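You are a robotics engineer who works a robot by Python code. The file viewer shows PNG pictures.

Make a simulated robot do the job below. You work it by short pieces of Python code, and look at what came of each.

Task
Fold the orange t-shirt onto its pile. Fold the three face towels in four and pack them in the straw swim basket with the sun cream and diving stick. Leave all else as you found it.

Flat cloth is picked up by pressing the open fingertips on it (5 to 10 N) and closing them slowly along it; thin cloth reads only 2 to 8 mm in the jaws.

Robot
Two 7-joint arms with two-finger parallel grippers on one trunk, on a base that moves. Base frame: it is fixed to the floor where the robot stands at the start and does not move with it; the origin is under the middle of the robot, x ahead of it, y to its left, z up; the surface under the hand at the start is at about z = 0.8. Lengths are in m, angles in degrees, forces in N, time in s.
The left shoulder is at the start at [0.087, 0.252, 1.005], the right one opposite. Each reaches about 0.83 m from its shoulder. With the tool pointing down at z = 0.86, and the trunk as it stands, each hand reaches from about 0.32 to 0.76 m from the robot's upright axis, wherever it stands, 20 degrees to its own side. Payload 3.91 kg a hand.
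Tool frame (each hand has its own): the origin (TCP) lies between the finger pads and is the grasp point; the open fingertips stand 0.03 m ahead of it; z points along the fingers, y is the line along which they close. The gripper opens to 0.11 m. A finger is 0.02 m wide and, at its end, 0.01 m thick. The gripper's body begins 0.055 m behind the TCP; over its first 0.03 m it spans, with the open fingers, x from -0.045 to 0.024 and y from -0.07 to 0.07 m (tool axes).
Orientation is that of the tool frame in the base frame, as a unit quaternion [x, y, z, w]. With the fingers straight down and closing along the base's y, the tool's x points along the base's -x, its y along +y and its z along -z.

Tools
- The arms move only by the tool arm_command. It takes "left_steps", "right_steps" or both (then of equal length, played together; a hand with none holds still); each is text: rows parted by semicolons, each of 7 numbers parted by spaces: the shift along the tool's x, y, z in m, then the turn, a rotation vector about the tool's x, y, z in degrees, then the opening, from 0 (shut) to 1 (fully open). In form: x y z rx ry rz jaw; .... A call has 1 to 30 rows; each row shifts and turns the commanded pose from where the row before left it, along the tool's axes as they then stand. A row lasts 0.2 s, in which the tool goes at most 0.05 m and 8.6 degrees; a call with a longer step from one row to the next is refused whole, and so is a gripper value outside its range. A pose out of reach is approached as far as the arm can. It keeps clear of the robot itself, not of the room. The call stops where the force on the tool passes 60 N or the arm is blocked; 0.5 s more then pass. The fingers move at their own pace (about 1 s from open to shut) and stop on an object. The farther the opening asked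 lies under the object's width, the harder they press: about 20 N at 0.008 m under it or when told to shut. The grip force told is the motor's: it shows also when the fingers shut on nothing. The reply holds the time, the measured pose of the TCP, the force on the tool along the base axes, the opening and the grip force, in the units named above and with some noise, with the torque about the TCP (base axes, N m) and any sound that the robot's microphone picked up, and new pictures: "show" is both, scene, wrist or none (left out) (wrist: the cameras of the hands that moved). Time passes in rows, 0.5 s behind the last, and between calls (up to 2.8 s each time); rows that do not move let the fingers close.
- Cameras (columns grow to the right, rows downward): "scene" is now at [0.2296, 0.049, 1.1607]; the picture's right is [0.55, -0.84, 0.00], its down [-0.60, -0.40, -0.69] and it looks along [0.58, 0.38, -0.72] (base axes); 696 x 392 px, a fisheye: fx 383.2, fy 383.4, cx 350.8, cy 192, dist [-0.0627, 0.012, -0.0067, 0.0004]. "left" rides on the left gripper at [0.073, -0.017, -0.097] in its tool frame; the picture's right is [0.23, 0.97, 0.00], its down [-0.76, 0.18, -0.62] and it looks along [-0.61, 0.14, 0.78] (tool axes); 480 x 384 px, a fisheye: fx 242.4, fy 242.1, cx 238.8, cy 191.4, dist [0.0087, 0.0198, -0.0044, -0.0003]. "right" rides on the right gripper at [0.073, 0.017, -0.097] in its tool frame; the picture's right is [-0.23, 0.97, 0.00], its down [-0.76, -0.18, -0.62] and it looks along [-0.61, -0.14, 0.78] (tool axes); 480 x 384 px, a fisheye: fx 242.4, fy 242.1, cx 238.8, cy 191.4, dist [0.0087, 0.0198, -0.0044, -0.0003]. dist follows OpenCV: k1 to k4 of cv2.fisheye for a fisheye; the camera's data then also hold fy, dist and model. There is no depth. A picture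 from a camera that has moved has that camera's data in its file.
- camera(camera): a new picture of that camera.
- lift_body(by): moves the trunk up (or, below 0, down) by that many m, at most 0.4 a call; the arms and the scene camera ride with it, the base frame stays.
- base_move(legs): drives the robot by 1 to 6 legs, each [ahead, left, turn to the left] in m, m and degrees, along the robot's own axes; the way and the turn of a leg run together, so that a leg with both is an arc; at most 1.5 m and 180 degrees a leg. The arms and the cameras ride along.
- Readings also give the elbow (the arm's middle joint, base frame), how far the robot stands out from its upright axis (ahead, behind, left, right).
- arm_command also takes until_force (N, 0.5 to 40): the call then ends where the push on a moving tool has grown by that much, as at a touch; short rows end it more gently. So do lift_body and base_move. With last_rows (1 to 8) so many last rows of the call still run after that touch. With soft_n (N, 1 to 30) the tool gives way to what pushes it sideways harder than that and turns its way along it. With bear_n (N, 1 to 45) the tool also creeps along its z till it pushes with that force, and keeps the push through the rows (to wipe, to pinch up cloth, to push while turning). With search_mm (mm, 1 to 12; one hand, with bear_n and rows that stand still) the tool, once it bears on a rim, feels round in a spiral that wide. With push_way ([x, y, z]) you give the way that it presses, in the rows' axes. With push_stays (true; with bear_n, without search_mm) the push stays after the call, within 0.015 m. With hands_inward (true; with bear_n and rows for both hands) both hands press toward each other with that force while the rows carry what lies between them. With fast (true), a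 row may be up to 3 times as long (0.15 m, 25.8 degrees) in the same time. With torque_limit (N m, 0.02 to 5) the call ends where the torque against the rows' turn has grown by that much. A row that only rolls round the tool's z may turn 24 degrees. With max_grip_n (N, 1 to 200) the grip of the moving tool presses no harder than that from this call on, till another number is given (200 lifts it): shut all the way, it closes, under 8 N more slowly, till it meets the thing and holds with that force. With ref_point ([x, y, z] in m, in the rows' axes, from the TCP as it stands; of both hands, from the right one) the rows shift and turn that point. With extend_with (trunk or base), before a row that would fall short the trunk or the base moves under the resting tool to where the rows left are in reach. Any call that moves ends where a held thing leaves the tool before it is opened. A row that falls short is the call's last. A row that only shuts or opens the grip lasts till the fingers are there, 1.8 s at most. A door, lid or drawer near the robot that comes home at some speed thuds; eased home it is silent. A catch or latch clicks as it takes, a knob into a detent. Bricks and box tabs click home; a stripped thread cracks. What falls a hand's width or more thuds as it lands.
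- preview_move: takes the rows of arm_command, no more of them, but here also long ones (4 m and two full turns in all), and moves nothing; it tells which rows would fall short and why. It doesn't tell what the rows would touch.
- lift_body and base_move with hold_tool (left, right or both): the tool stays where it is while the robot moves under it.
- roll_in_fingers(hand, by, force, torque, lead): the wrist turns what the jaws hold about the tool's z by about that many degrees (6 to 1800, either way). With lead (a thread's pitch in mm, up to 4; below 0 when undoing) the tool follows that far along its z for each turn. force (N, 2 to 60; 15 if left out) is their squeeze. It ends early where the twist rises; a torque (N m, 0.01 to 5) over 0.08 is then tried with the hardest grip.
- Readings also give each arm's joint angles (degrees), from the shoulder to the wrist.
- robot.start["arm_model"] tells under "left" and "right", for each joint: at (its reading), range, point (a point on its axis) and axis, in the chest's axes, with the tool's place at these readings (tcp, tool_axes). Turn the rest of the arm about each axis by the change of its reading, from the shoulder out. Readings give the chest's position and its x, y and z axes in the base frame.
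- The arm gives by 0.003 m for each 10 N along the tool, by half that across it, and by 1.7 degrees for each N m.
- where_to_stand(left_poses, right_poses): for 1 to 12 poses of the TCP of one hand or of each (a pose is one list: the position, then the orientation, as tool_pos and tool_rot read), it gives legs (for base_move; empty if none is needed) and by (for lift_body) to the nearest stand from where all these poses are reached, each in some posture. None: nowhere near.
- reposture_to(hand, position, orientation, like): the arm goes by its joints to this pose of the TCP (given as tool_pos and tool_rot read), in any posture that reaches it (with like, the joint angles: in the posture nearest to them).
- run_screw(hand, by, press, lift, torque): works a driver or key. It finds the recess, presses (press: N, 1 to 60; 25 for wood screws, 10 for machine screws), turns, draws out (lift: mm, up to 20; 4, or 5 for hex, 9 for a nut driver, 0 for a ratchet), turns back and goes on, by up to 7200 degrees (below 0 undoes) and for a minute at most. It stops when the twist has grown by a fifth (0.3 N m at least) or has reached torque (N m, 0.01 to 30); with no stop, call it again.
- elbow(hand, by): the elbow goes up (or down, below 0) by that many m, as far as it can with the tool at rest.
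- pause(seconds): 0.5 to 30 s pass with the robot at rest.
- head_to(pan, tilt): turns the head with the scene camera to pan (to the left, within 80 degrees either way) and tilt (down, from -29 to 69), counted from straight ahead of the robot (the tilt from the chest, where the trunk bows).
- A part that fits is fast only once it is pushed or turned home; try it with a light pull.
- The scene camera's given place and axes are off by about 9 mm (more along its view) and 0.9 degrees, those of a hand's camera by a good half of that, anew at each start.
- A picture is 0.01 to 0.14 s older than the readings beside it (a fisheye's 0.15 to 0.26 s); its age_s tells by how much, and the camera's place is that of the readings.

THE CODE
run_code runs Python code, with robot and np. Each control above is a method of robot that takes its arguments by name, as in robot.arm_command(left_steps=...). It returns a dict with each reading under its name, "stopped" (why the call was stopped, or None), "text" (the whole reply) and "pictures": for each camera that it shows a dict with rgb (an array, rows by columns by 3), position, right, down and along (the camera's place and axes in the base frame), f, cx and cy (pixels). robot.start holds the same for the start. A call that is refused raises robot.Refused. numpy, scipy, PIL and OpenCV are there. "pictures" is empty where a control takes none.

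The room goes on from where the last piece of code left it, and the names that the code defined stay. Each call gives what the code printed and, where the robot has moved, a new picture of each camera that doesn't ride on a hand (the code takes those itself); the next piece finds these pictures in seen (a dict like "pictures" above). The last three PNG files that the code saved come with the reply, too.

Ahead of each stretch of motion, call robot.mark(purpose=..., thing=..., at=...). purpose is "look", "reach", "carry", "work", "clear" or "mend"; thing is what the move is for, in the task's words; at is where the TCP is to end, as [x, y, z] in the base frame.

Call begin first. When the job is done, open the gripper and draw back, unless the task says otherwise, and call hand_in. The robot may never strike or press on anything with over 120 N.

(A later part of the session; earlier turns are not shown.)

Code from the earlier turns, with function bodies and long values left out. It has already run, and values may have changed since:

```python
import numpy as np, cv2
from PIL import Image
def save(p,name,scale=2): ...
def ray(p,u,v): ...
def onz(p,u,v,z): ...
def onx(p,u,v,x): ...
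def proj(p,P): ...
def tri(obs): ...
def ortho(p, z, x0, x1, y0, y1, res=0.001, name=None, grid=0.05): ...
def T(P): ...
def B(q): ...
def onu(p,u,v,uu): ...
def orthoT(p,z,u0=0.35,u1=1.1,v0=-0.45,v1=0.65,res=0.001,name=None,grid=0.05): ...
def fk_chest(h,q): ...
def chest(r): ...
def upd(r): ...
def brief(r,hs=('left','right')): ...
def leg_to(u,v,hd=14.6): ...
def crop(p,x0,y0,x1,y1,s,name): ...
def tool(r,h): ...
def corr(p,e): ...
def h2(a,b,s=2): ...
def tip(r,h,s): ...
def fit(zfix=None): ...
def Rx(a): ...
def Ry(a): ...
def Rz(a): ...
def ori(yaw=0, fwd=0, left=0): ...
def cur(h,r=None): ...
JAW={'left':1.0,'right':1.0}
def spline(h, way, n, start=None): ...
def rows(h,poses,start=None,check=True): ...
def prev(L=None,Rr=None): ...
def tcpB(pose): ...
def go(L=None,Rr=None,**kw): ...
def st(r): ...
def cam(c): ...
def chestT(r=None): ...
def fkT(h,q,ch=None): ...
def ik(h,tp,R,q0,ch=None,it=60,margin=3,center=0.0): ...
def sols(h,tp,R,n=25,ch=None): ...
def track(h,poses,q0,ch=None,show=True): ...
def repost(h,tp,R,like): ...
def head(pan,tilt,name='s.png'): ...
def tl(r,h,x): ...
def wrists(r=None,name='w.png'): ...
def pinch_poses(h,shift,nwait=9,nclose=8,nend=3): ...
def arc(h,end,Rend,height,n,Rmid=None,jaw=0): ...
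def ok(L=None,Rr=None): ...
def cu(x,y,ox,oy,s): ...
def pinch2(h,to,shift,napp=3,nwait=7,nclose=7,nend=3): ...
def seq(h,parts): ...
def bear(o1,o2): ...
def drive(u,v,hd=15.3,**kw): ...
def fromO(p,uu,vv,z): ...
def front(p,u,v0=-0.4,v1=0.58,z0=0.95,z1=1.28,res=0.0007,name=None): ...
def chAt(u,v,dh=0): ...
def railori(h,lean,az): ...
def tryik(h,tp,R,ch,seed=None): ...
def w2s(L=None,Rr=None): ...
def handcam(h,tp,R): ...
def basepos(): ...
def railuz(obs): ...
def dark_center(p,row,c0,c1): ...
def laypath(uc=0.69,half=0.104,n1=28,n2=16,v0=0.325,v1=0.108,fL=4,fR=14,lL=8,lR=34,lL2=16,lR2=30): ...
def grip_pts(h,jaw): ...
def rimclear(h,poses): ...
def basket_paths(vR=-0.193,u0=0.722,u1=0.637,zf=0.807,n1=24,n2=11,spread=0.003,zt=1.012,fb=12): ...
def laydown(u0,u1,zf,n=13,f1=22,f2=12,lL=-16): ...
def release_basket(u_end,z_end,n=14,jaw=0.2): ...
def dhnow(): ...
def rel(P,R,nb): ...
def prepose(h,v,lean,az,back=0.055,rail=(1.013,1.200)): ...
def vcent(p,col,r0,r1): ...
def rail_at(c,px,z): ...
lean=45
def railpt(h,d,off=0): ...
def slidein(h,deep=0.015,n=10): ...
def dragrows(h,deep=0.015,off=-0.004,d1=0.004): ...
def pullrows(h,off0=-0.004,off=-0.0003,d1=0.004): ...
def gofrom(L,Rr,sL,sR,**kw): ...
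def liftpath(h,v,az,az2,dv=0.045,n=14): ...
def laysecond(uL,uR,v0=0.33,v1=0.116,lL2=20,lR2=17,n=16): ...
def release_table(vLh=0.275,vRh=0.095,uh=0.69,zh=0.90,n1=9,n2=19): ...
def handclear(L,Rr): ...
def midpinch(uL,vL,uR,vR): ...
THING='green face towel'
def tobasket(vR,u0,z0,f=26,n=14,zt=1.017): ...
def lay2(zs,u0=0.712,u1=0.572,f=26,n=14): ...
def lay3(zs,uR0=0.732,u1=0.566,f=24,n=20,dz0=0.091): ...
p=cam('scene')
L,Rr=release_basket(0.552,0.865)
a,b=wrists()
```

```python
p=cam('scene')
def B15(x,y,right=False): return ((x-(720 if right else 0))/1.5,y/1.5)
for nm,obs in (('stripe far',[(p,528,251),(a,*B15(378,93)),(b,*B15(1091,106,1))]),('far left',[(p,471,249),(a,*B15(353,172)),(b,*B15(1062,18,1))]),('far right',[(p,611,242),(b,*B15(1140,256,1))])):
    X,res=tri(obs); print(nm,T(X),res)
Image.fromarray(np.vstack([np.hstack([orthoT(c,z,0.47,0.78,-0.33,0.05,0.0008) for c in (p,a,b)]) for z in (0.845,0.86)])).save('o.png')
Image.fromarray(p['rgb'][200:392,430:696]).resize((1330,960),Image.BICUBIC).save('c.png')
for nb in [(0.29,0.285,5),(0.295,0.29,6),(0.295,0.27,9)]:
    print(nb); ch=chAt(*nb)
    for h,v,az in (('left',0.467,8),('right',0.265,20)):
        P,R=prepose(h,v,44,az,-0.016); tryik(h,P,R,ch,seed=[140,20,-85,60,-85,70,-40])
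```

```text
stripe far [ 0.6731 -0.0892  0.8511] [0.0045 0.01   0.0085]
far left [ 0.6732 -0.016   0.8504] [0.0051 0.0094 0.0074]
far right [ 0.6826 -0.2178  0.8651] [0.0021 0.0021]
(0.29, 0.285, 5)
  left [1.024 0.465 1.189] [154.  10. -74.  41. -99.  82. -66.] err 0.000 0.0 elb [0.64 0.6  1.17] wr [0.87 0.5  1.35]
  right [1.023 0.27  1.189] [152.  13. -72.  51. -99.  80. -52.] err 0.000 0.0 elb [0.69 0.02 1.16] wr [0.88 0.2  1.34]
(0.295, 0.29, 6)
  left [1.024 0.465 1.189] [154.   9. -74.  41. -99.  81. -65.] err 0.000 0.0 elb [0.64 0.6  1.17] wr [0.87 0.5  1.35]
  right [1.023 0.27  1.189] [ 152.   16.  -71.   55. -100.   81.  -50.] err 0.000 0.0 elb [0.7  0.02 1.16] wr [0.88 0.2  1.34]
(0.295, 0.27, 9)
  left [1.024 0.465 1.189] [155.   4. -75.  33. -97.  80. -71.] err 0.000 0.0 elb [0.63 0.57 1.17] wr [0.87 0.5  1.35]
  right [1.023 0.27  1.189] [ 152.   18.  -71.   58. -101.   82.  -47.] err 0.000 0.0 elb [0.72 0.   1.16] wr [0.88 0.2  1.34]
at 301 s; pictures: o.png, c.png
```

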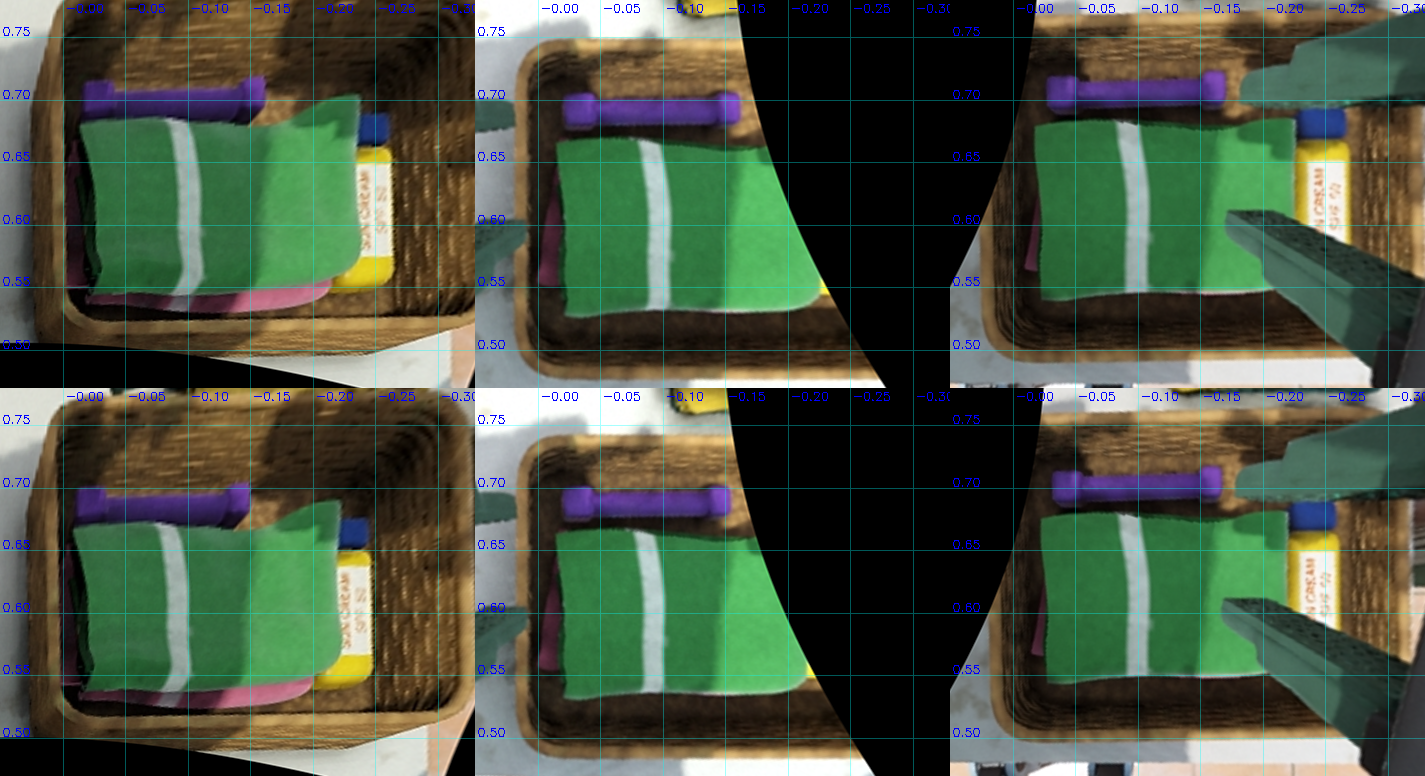

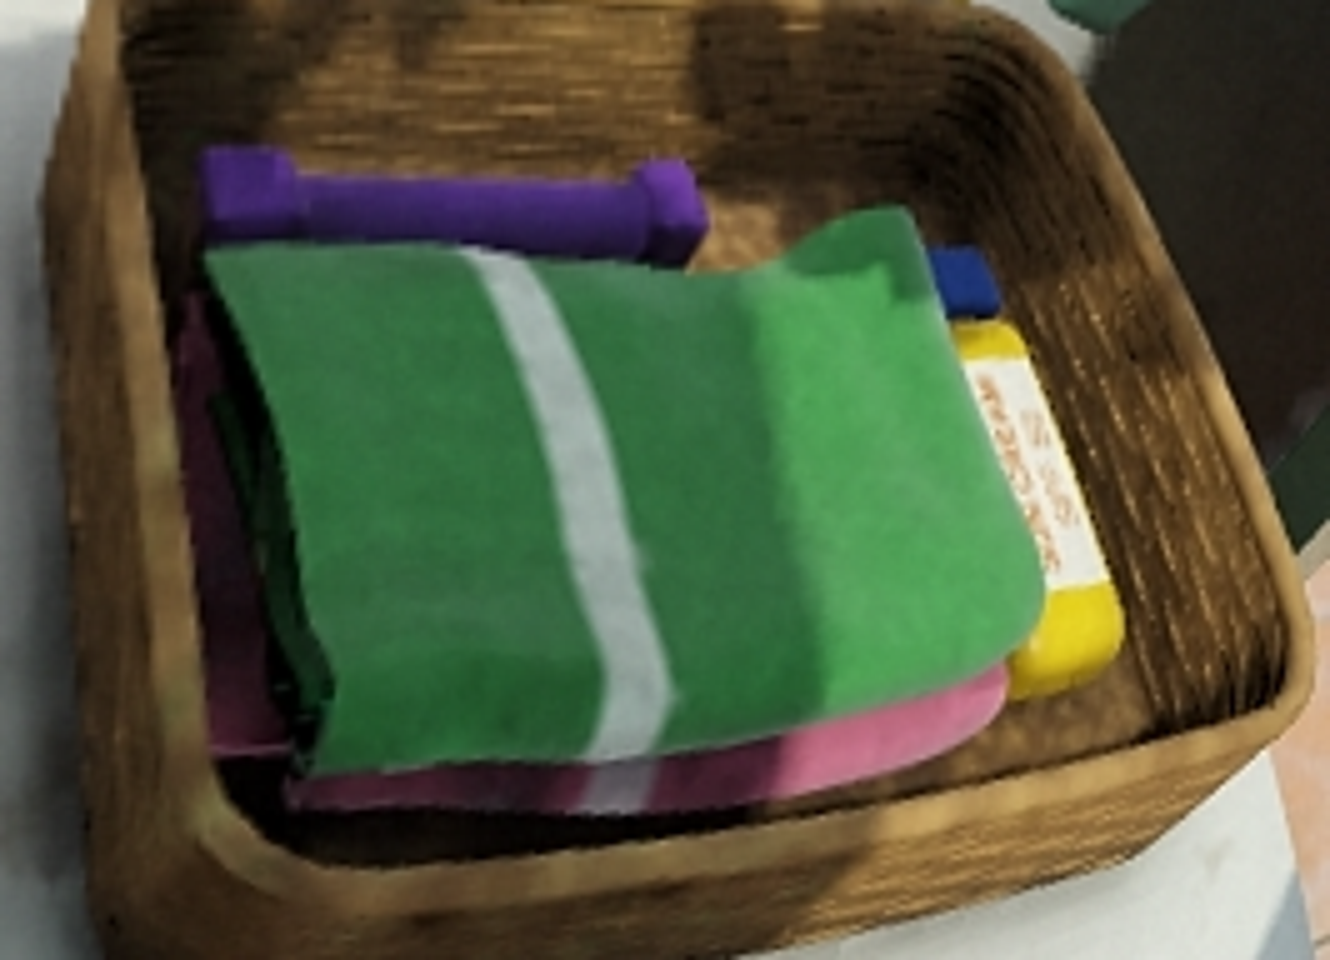

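```python
o=T(p['position'])
for px in ((3,80),(30,160),(76,243)):
    d=T(ray(p,*px)); print('corner seam at wall u=1.05',o+(1.05-o[0])/d[0]*d)
for px in ((50,368),(37,388)):
    d=T(ray(p,*px)); print('floor line',o+(0-o[2])/d[2]*d)
Image.fromarray(p['rgb'][0:392,0:230]).resize((690,1176),Image.BICUBIC).save('c.png')
```

```text
corner seam at wall u=1.05 [1.05   1.2534 0.9508]
corner seam at wall u=1.05 [1.05   1.2787 0.6306]
corner seam at wall u=1.05 [1.05   1.2715 0.2073]
floor line [0.5415 1.2949 0.    ]
floor line [0.4239 1.3287 0.    ]
at 301 s; pictures: c.png
```

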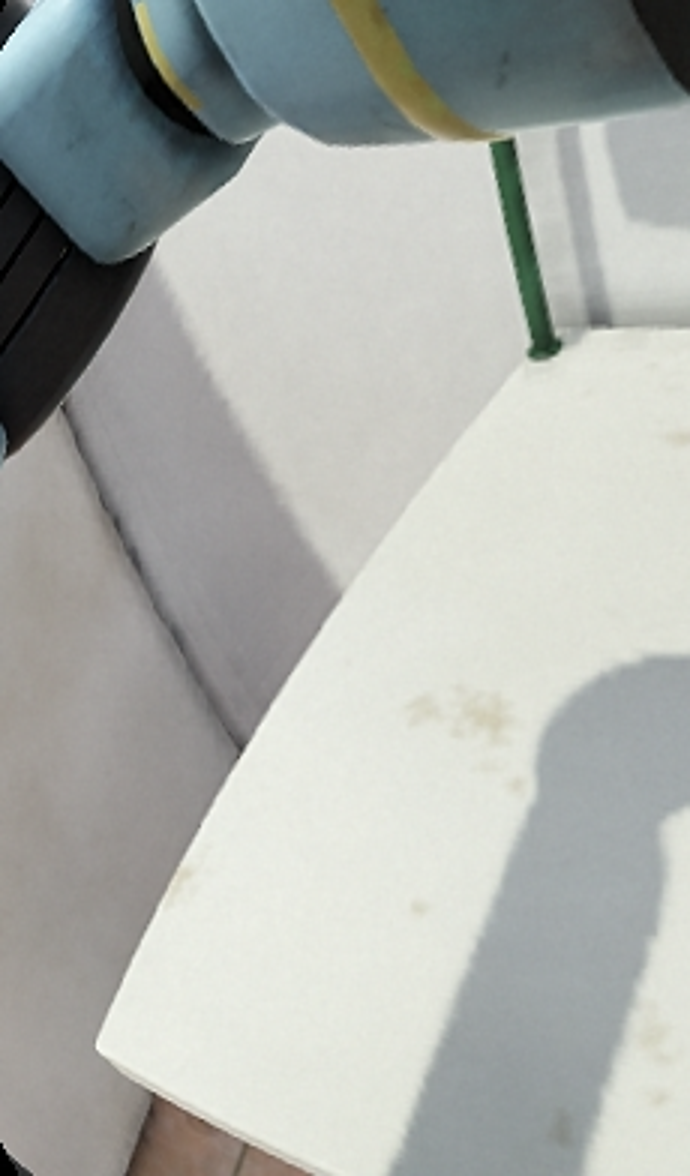

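```python
NB=(0.295,0.262,5); THING='blue face towel'
ch=chAt(*NB)
for h,v,az in (('left',0.467,8),('right',0.265,18)):
    P,R=prepose(h,v,45,az,-0.016); tryik(h,P,R,ch,seed=[140,20,-85,60,-85,70,-40])
PLp,RLp=rel(*prepose('left',0.466,45,8),NB); PRp,RRp=rel(*prepose('right',0.266,45,18),NB); print(PLp,PRp)
L=spline('left',[(1,PLp,RLp,0.33)],13); Rr=spline('right',[(1,PRp,RRp,0.33)],13)
print(handclear(L,Rr))
if ok(L,Rr):
    robot.mark(purpose='reach',thing=THING,at=tcpB(prepose('left',0.466,45,8)))
    r=go(L,Rr,max_grip_n=15)
    if not r['stopped']:
        r=drive(NB[0],NB[1],15.3+NB[2]); p=head(0,15); a,b=wrists()
```

```text
left [1.024 0.465 1.189] [ 153.   15.  -73.   47. -100.   82.  -65.] err 0.000 0.0 elb [0.64 0.6  1.16] wr [0.87 0.5  1.34]
  right [1.024 0.27  1.189] [ 153.    9.  -73.   50. -102.   80.  -49.] err 0.000 0.0 elb [0.7  0.02 1.17] wr [0.88 0.2  1.34]
[0.8431 0.2557 1.2385] [0.8258 0.0317 1.237 ]
0.042
every row is in reach
t 303.8 stopped None chest [0.221 0.097 1.018]
  left tip [0.8421 0.2557 1.2396] z [ 0.69 -0.2  -0.69] F [0.5, -0.7, 0.0] gap 0.0359 gf 0.1 q [159.4, 20.2, -75.3, 53.9, -94.8, 86.6, -61.7] elb [0.5  0.44 1.19]
  right tip [0.8266 0.0312 1.2361] z [ 0.7   0.25 -0.67] F [0.0, 0.0, 0.0] gap 0.0364 gf 0.0 q [157.8, 13.1, -71.7, 56.8, -98.5, 85.8, -45.4] elb [ 0.51 -0.2   1.19]
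  >> left joints allow a turn about the tool's z of: [110.0, -230.0]
  >> right joints allow a turn about the tool's z of: [220.0, -120.0]
base [0.2909 0.2516] 19.9
t 310.0 stopped stopped in leg 1: the robot was blocked (the scanner: something stands in the base's way); the commanded pose is now the measured one chest [0.362 0.256 1.018]
  left tip [0.9681 0.465  1.2396] z [ 0.71 -0.14 -0.69] F [0.7, -0.4, 0.4] gap 0.0359 gf 0.1 q [159.4, 20.2, -75.4, 53.9, -94.8, 86.6, -61.6] elb [0.61 0.62 1.19]
  right tip [0.9708 0.2399 1.2361] z [ 0.67  0.3  -0.67] F [0.0, 0.0, 0.1] gap 0.0364 gf 0.0 q [157.8, 13.2, -71.7, 56.9, -98.5, 85.8, -45.3] elb [ 0.68 -0.02  1.19]
  >> stops so far: 1
  >> stopped in leg 1: the robot was blocked (the scanner: something stands in the base's way); the commanded pose is now the measured one
at 311 s; pictures: scene, s.png, w.png
```

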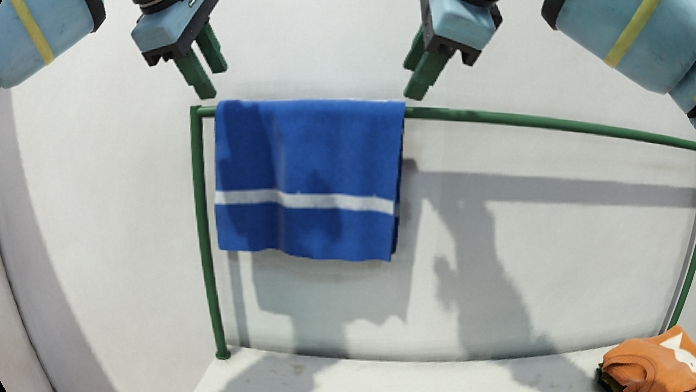

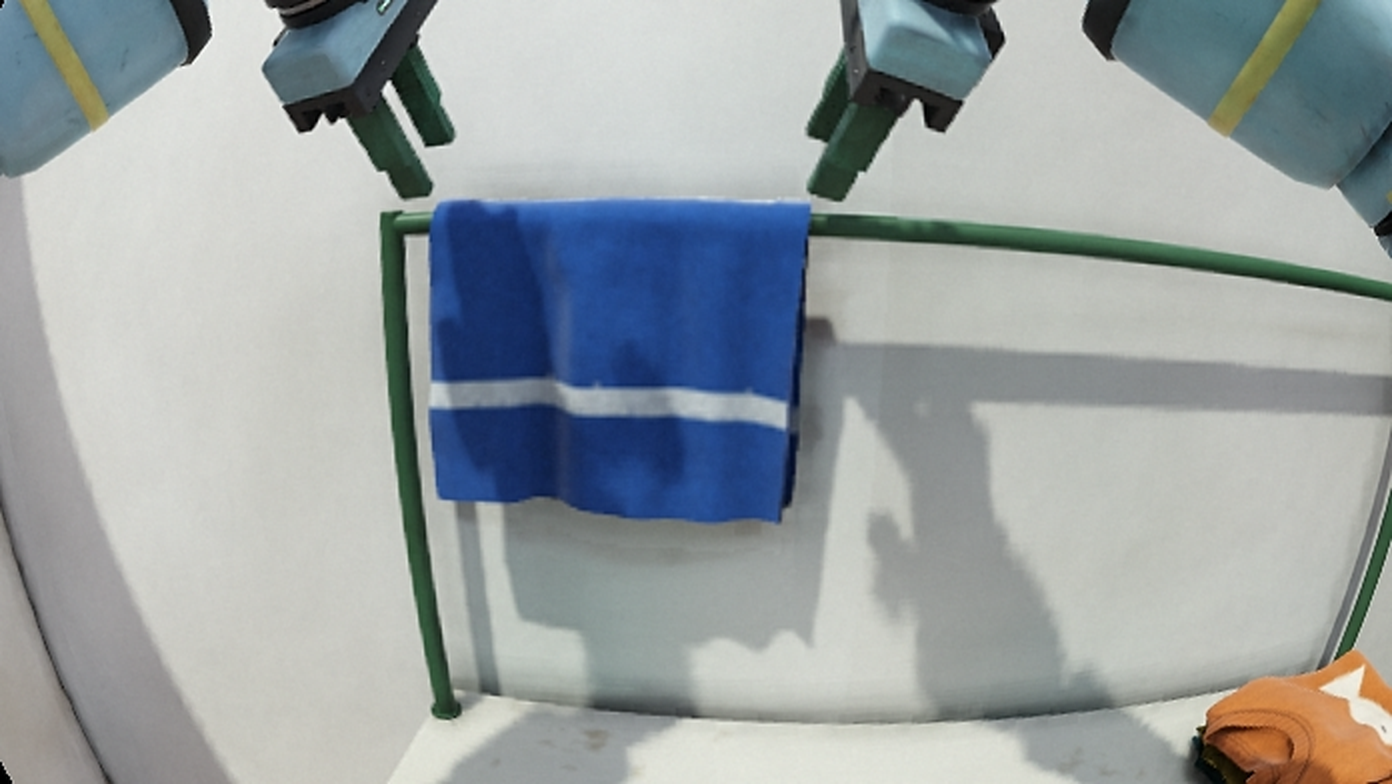

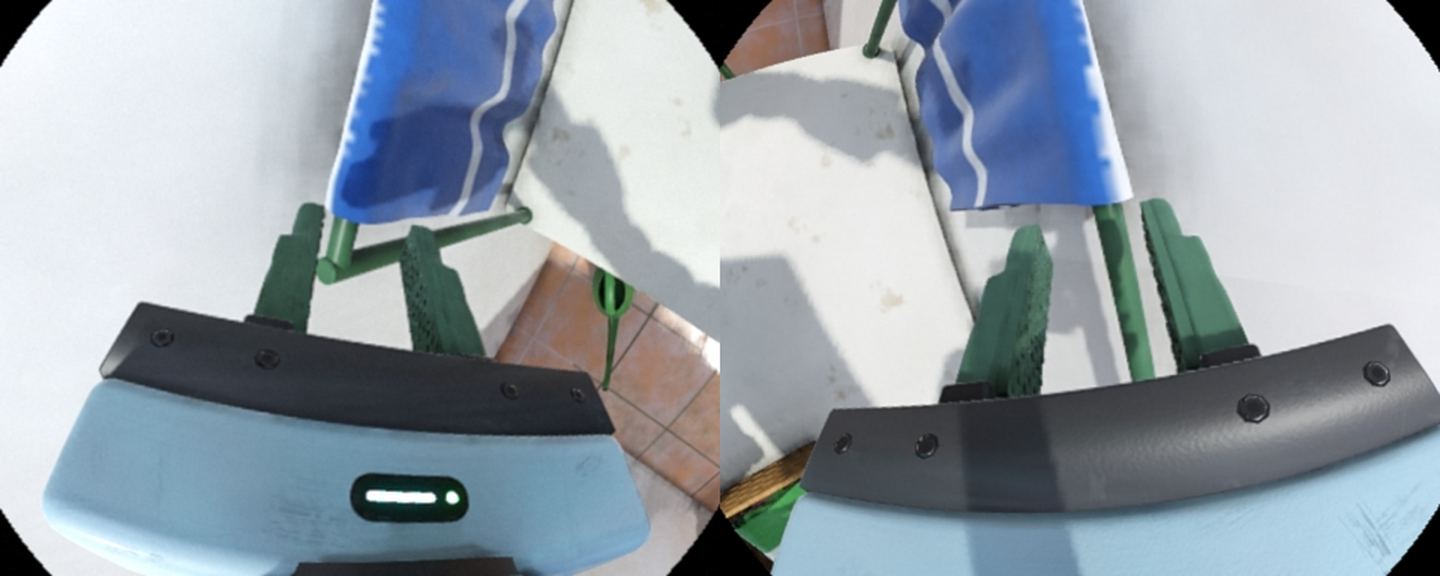

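```python
o=T(a['position']); d=T(ray(a,611/1.5,290/1.5)); print('watering can',o+(0.15-o[2])/d[2]*d)
def mark_fingers(c,h):
    im=np.array(Image.fromarray(c['rgb'][100:200,190:310]).resize((720,600),Image.BICUBIC)); P,R,j=cur(h)
    for sg in (1,-1):
        q=proj(c,B(P+R@np.array([0.01,sg*j*.055,0]))); cv2.circle(im,(int((q[0]+.5-190)*6),int((q[1]+.5-100)*6)),4,(255,0,0),-1)
    return im
Image.fromarray(np.hstack([mark_fingers(a,'left'),mark_fingers(b,'right')])).save('c.png')
im=np.array(Image.fromarray(p['rgb'][50:140,180:450]).resize((1350,450),Image.BICUBIC))
for h in ('left','right'):
    P,R,j=cur(h); g=j*0.055
    for sg in (1,-1):
        for x in (-0.01,0.01):
            for y in (g+0.0015,g+0.0115):
                q=proj(p,B(P+R@np.array([x,sg*y,0]))); cv2.circle(im,(int((q[0]+.5-180)*5),int((q[1]+.5-50)*5)),3,(255,0,0),-1)
Image.fromarray(im).save('c2.png')
f=front(p,1.005,0.15,0.58,0.95,1.3,0.0005,'f.png')
```

```text
watering can [0.7974 0.7243 0.15  ]
at 311 s; pictures: c.png, c2.png, f.png
```

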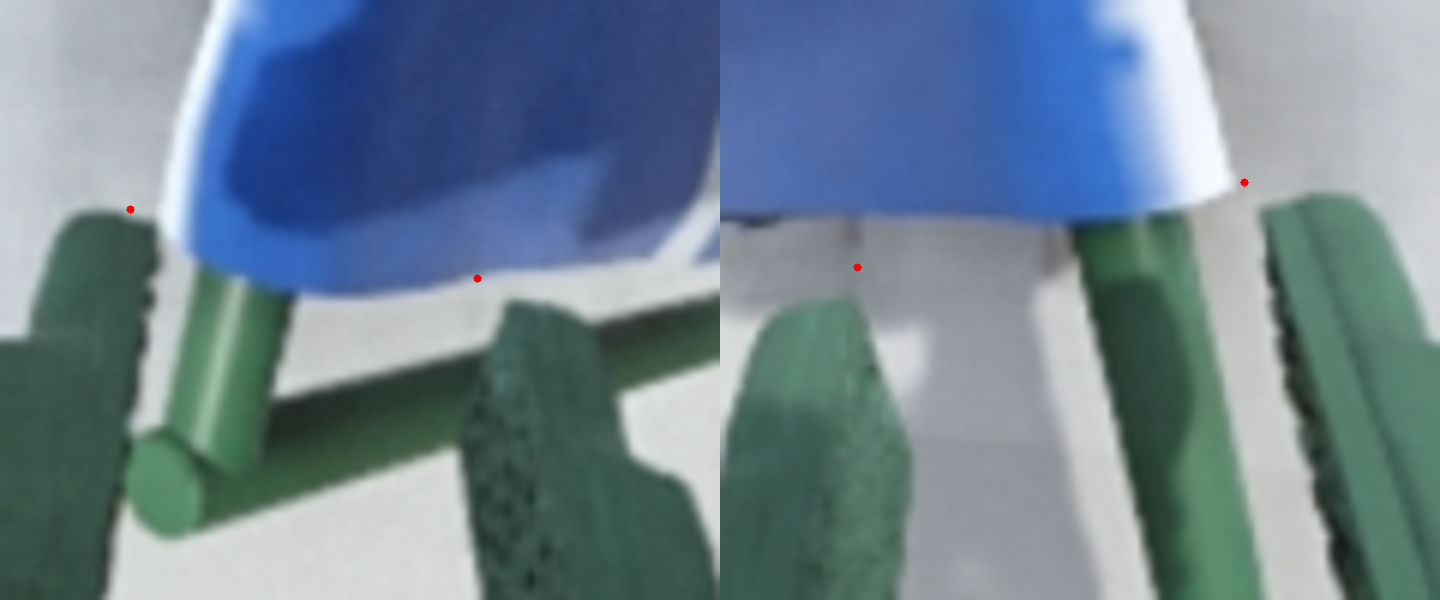

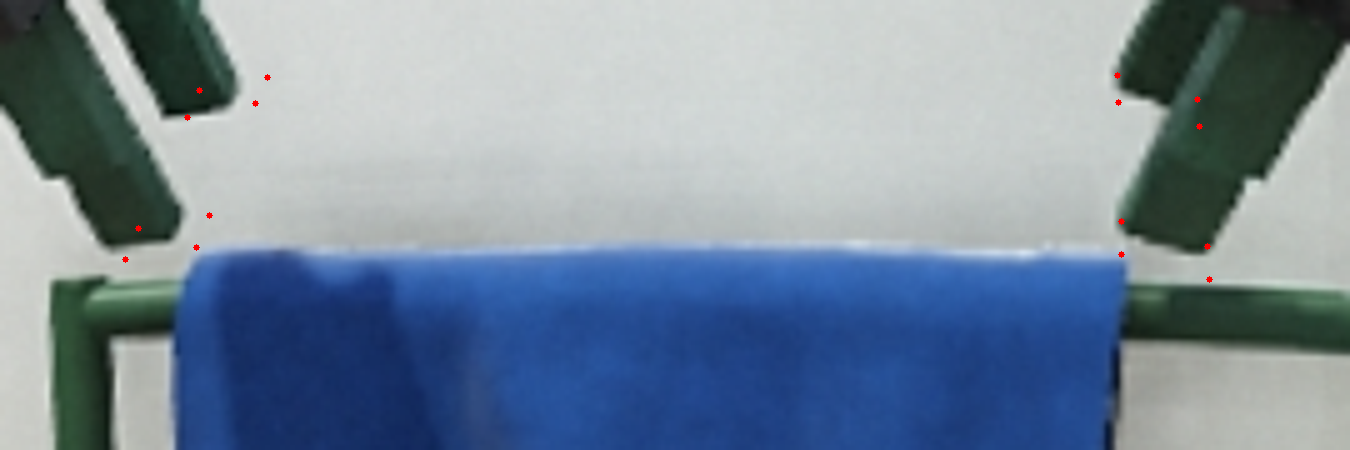

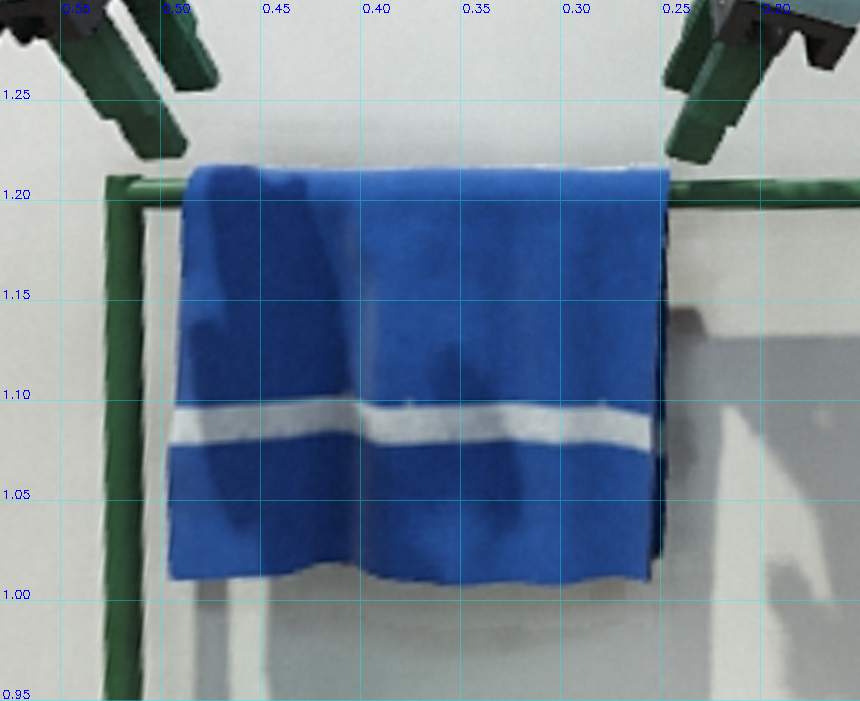

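```python
RAIL={'left':(rail_at(a,(228.7,154.5),1.1995)+0.0037,1.1995),'right':(rail_at(b,(259.8,142.8),1.198)-0.0013,1.198)}; print(RAIL)
for nm,c,px in (('left edge',a,(230.5,146.5)),('right edge',b,(258.5,135.5))):
    o=T(c['position']); d=T(ray(c,*px)); t=(1.205-o[2])/d[2]; print(nm,o+t*d)
VG={'left':0.460,'right':0.269}; AZ={'left':8,'right':18}
L,Rr=slidein('left'),slidein('right'); print(L[3][0],L[-1][0],Rr[3][0],Rr[-1][0],ok(L,Rr))
```

```text
{'left': (np.float64(1.0126217952815393), 1.1995), 'right': (np.float64(1.0154071987570314), 1.198)}
left edge [1.0042 0.4794 1.205 ]
right edge [1.0105 0.2409 1.205 ]
every row is in reach
[0.9985 0.4649 1.2136] [1.0232 0.46   1.1889] [1.0013 0.2576 1.2121] [1.026  0.269  1.1874] True
at 311 s; pictures: scene
```

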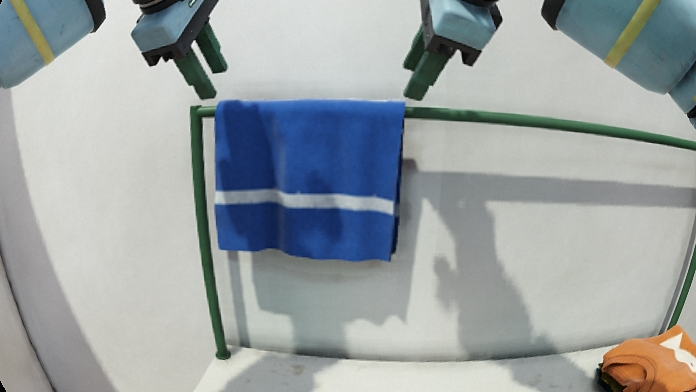

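```python
VG={'left':0.4595,'right':0.2655}
L,Rr=slidein('left'),slidein('right')
if ok(L,Rr):
    robot.mark(purpose='reach',thing=THING,at=tcpB(L[-1]))
    r=go(L,Rr,until_force=4)
a,b=wrists()
```

```text
every row is in reach
t 315.5 stopped None chest [0.362 0.256 1.018]
  left tip [1.023  0.4599 1.1887] z [ 0.7  -0.14 -0.7 ] F [0.2, -0.5, 0.1] gap 0.0359 gf 0.1 q [153.9, 15.7, -76.8, 45.7, -96.7, 80.1, -65.9] elb [0.64 0.59 1.17]
  right tip [1.0251 0.2661 1.1882] z [ 0.67  0.31 -0.67] F [-0.3, -0.2, -0.3] gap 0.0364 gf 0.0 q [152.8, 7.2, -73.7, 46.5, -100.8, 78.4, -50.7] elb [0.69 0.02 1.17]
  >> left joints allow a turn about the tool's z of: [100.0, -240.0]
  >> right joints allow a turn about the tool's z of: [220.0, -120.0]
  >> stops so far: 1
at 316 s; pictures: scene, w.png
```

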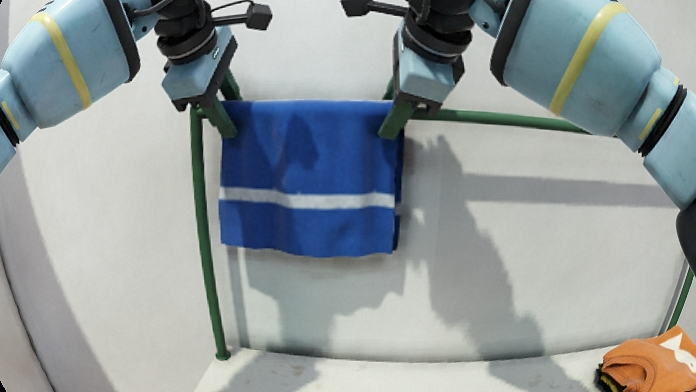

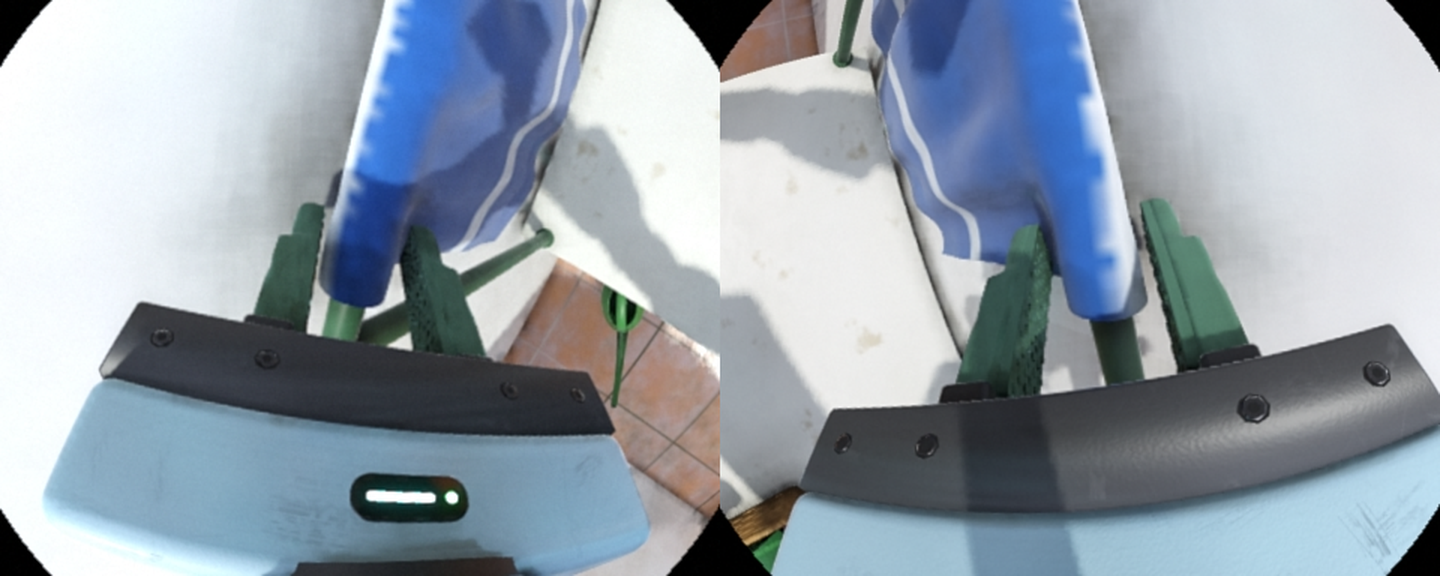

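```python
L,Rr=dragrows('left',off=-0.0035),dragrows('right',off=-0.0035)
if ok(L,Rr):
    robot.mark(purpose='work',thing=THING,at=tcpB(L[-1]))
    r=go(L,Rr,max_grip_n=3)
a,b=wrists()
```

```text
every row is in reach
t 318.2 stopped None chest [0.362 0.256 1.018]
  left tip [1.0153 0.459  1.1944] z [ 0.7  -0.13 -0.7 ] F [5.0, 1.5, 2.7] gap 0.0283 gf 2.4 q [154.6, 16.7, -76.9, 48.4, -97.0, 81.0, -64.0] elb [0.63 0.6  1.17]
  right tip [1.0181 0.2649 1.1926] z [ 0.68  0.31 -0.67] F [3.6, 0.0, 2.4] gap 0.0278 gf 2.6 q [153.2, 8.4, -73.6, 49.4, -101.0, 79.0, -48.9] elb [0.69 0.01 1.17]
  >> left joints allow a turn about the tool's z of: [100.0, -240.0]
  >> right joints allow a turn about the tool's z of: [220.0, -120.0]
  >> stops so far: 1
at 319 s; pictures: scene, w.png
```

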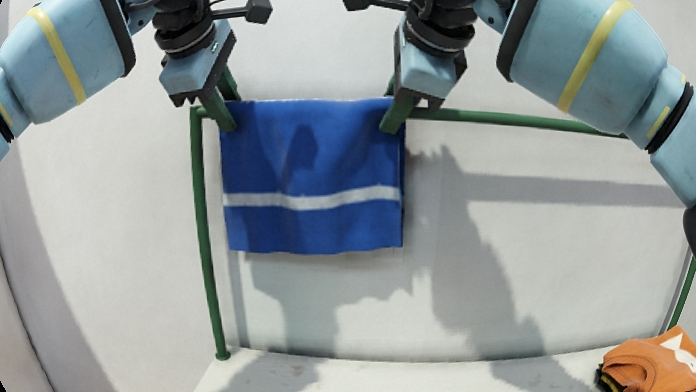

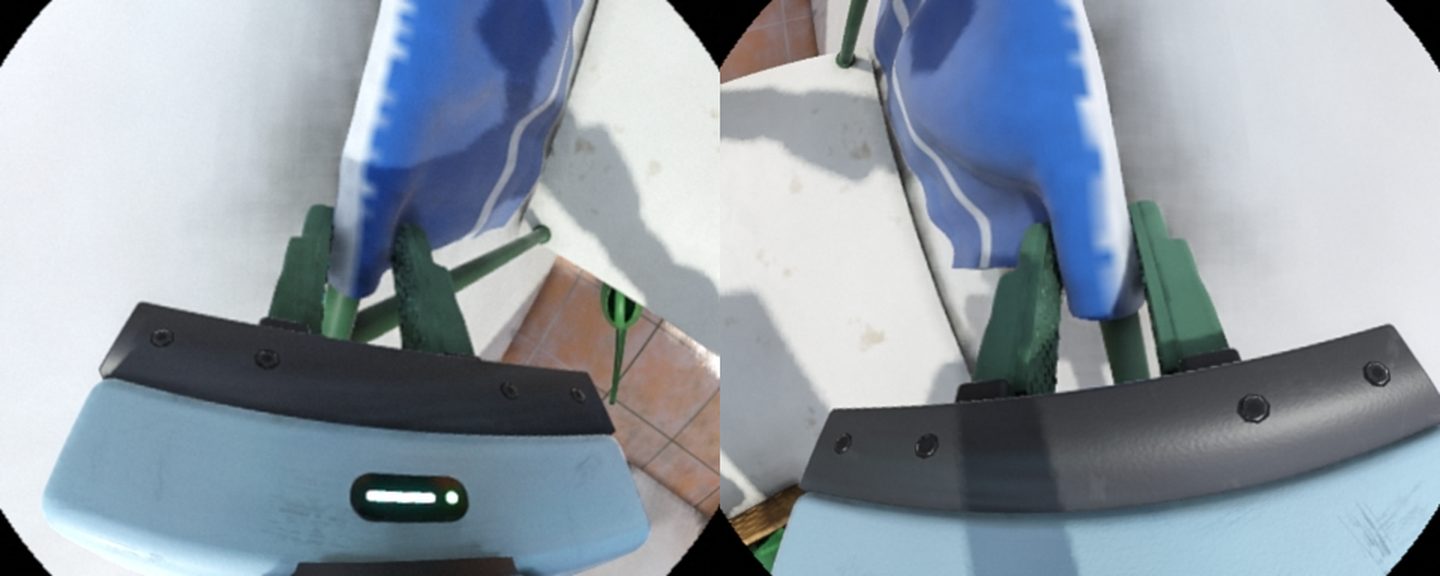

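```python
Image.fromarray(np.hstack([np.array(Image.fromarray(c['rgb'][40:240,170:330]).resize((720,900),Image.BICUBIC)) for c in (a,b)])).save('c.png')
p=cam('scene'); f=front(p,1.005,0.15,0.58,0.95,1.3,0.0005,'f.png')
```

```text
at 320 s; pictures: c.png, f.png
```

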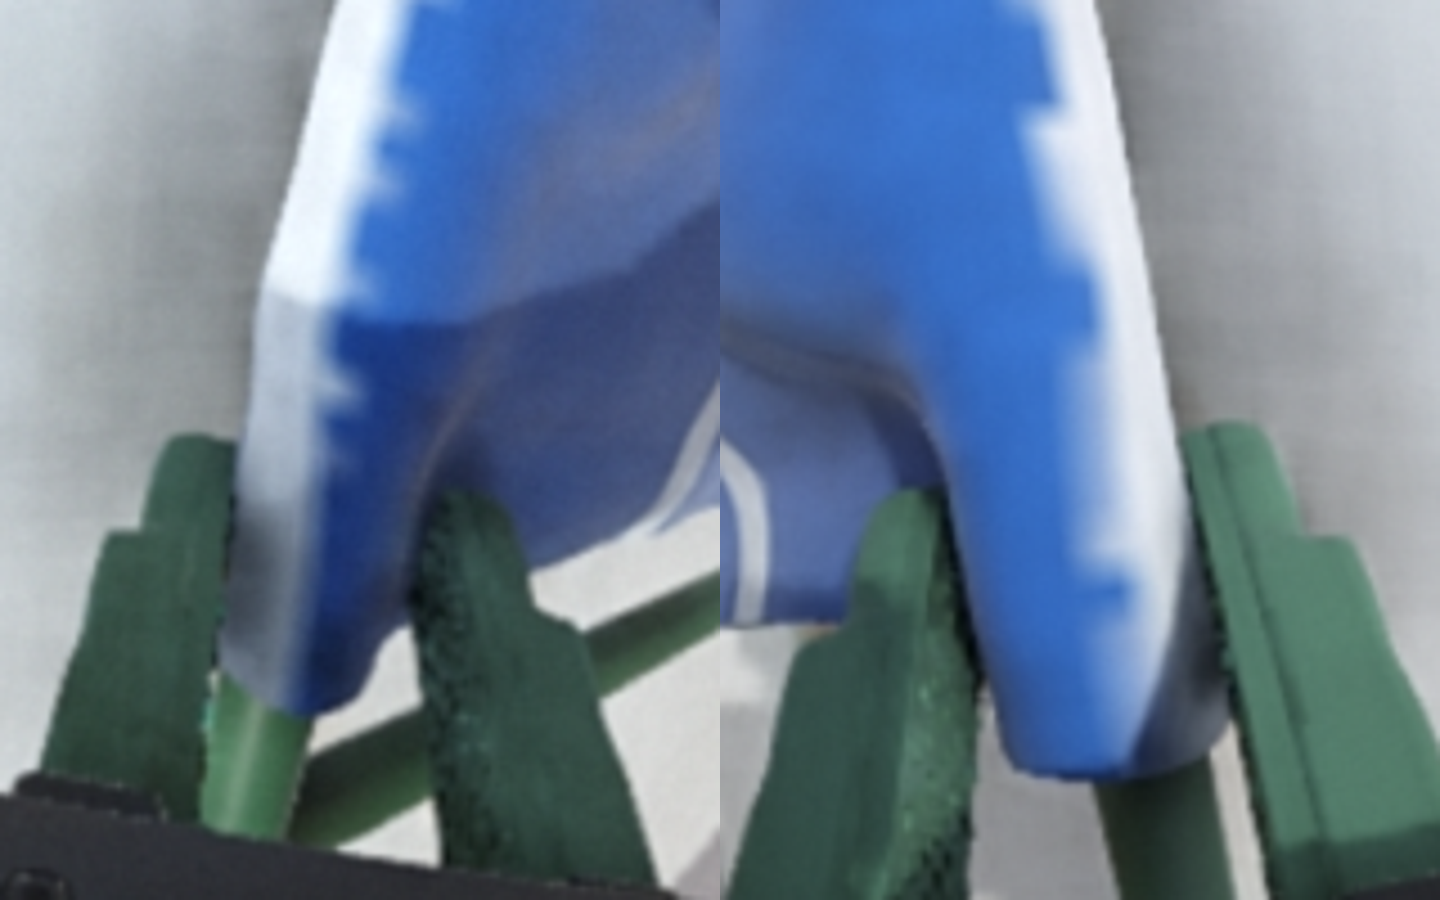

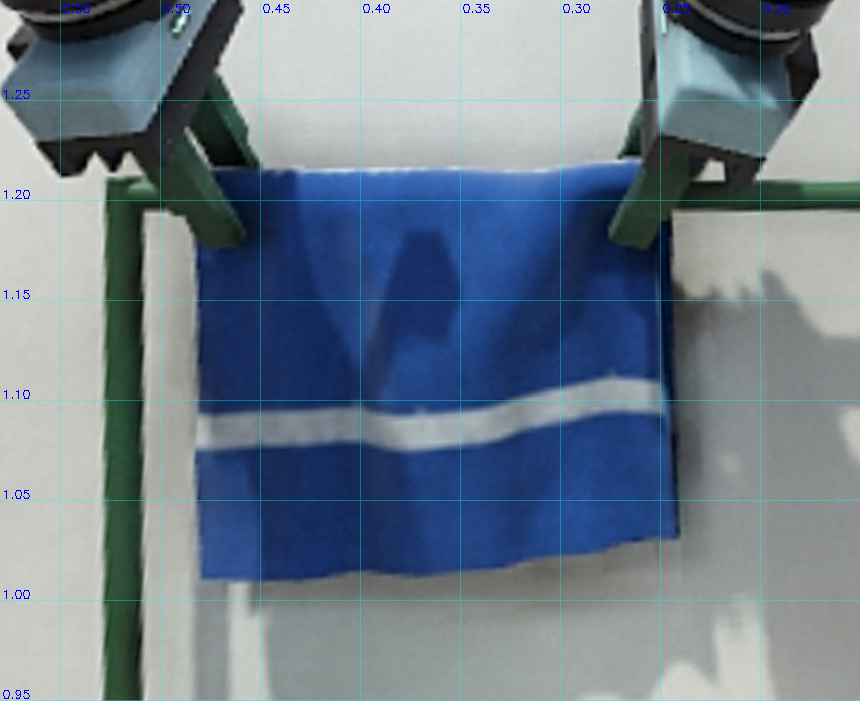

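```python
sL,sR=L[-1],Rr[-1]; R=railori('right',lean,AZ['right'])
Rr=[(railpt('right',0.004,o_),R,g/0.11) for o_,g in ((-0.005,0),(-0.0065,0.029),(-0.008,0.032),(-0.008,0.035),(-0.008,0.035),(-0.008,0.035))]
robot.mark(purpose='mend',thing=THING,at=tcpB(Rr[-1]))
r=upd(robot.arm_command(right_steps=rows('right',Rr,start=sR))); JAW['right']=Rr[-1][2]; st(r); sR=Rr[-1]
a,b=wrists()
```

```text
t 320.8 stopped None chest [0.363 0.256 1.018]
  left tip [1.0152 0.459  1.1945] z [ 0.7  -0.13 -0.7 ] F [4.8, 1.0, 3.1] gap 0.0283 gf 2.2 q [154.6, 16.7, -76.9, 48.4, -97.0, 81.0, -64.0] elb [0.63 0.6  1.17]
  right tip [1.0152 0.2652 1.1905] z [ 0.68  0.31 -0.66] F [4.9, 2.6, 4.2] gap 0.0341 gf 3.5 q [152.9, 9.6, -73.7, 52.2, -101.4, 78.8, -47.2] elb [0.69 0.   1.17]
  >> right joints allow a turn about the tool's z of: [220.0, -120.0]
  >> stops so far: 1
at 321 s; pictures: scene, w.png
```

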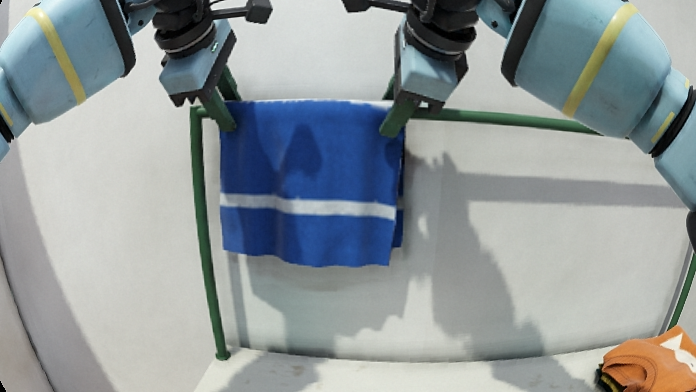

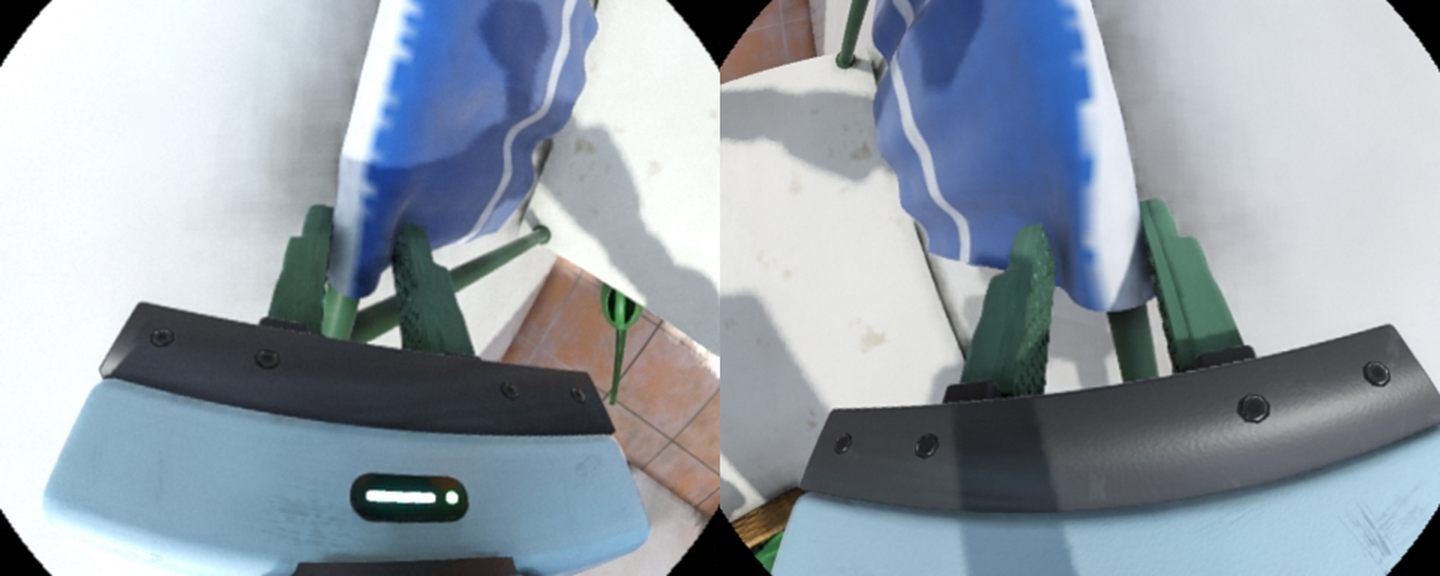

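```python
def pullrows2(h,off0,off,d1=0.004):
    R=railori(h,lean,AZ[h]); o=[(railpt(h,d1,off0+(off-off0)*s),R,0) for s in (0.15,0.4,0.65,0.85,1,1,1)]
    return o+[(railpt(h,d1-0.0016*i,off),R,0) for i in range(1,18)]
L,Rr=pullrows2('left',-0.0035,0.0003),pullrows2('right',-0.008,-0.0005)
if ok(L,Rr):
    robot.mark(purpose='work',thing=THING,at=tcpB(L[-1]))
    r=gofrom(L,Rr,sL,sR,max_grip_n=7)
a,b=wrists()
```

```text
every row is in reach
t 328.4 stopped None chest [0.362 0.256 1.018]
  left tip [0.9963 0.4597 1.2161] z [ 0.7  -0.13 -0.7 ] F [0.8, -0.2, 0.1] gap 0.0062 gf 7.9 q [156.9, 17.5, -76.2, 49.7, -96.3, 83.5, -63.2] elb [0.62 0.6  1.18]
  right tip [0.9992 0.2655 1.2133] z [ 0.67  0.31 -0.67] F [0.3, -0.2, 0.0] gap 0.0083 gf 9.7 q [155.5, 8.4, -72.9, 50.1, -100.0, 81.7, -48.2] elb [0.68 0.01 1.18]
  >> left joints allow a turn about the tool's z of: [100.0, -230.0]
  >> right joints allow a turn about the tool's z of: [220.0, -120.0]
  >> stops so far: 1
at 329 s; pictures: scene, w.png
```

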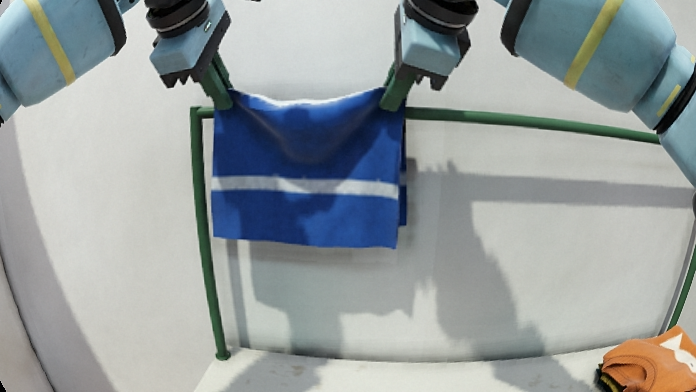

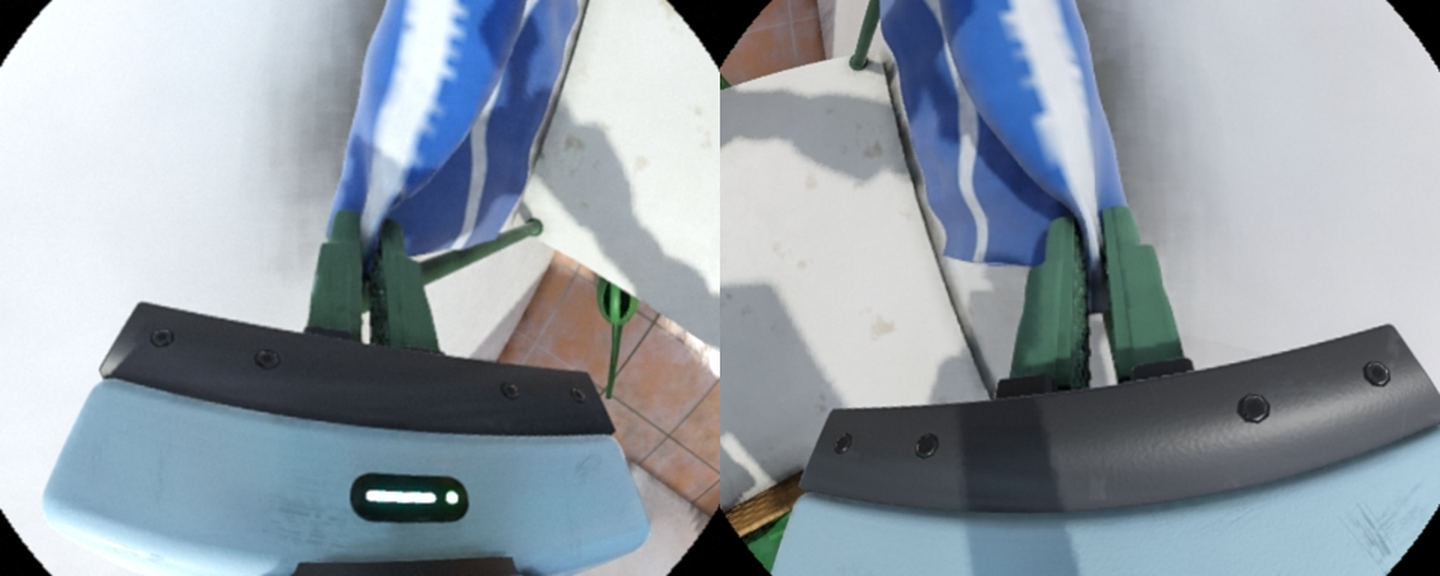

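```python
L=liftpath('left',0.464,9,12,dv=-0.015); Rr=liftpath('right',0.262,17,14,dv=-0.015)
if ok(L,Rr):
    robot.mark(purpose='carry',thing=THING,at=tcpB(L[-1]))
    r=go(L,Rr,max_grip_n=15)
a,b=wrists()
```

```text
every row is in reach
t 332.3 stopped None chest [0.362 0.256 1.018]
  left tip [0.8856 0.4487 1.3878] z [ 0.88 -0.21 -0.43] F [0.6, -0.6, -0.7] gap 0.0052 gf 19.7 q [163.9, 20.3, -54.6, 61.0, -109.3, 90.8, -60.5] elb [0.59 0.62 1.22]
  right tip [0.8848 0.2467 1.3877] z [ 0.87  0.24 -0.43] F [-0.2, -0.2, -0.3] gap 0.0055 gf 18.6 q [167.1, 7.1, -56.9, 57.9, -118.4, 94.8, -46.2] elb [0.64 0.01 1.24]
  >> left joints allow a turn about the tool's z of: [110.0, -240.0]
  >> right joints allow a turn about the tool's z of: [230.0, -120.0]
  >> stops so far: 1
at 333 s; pictures: scene, w.png
```

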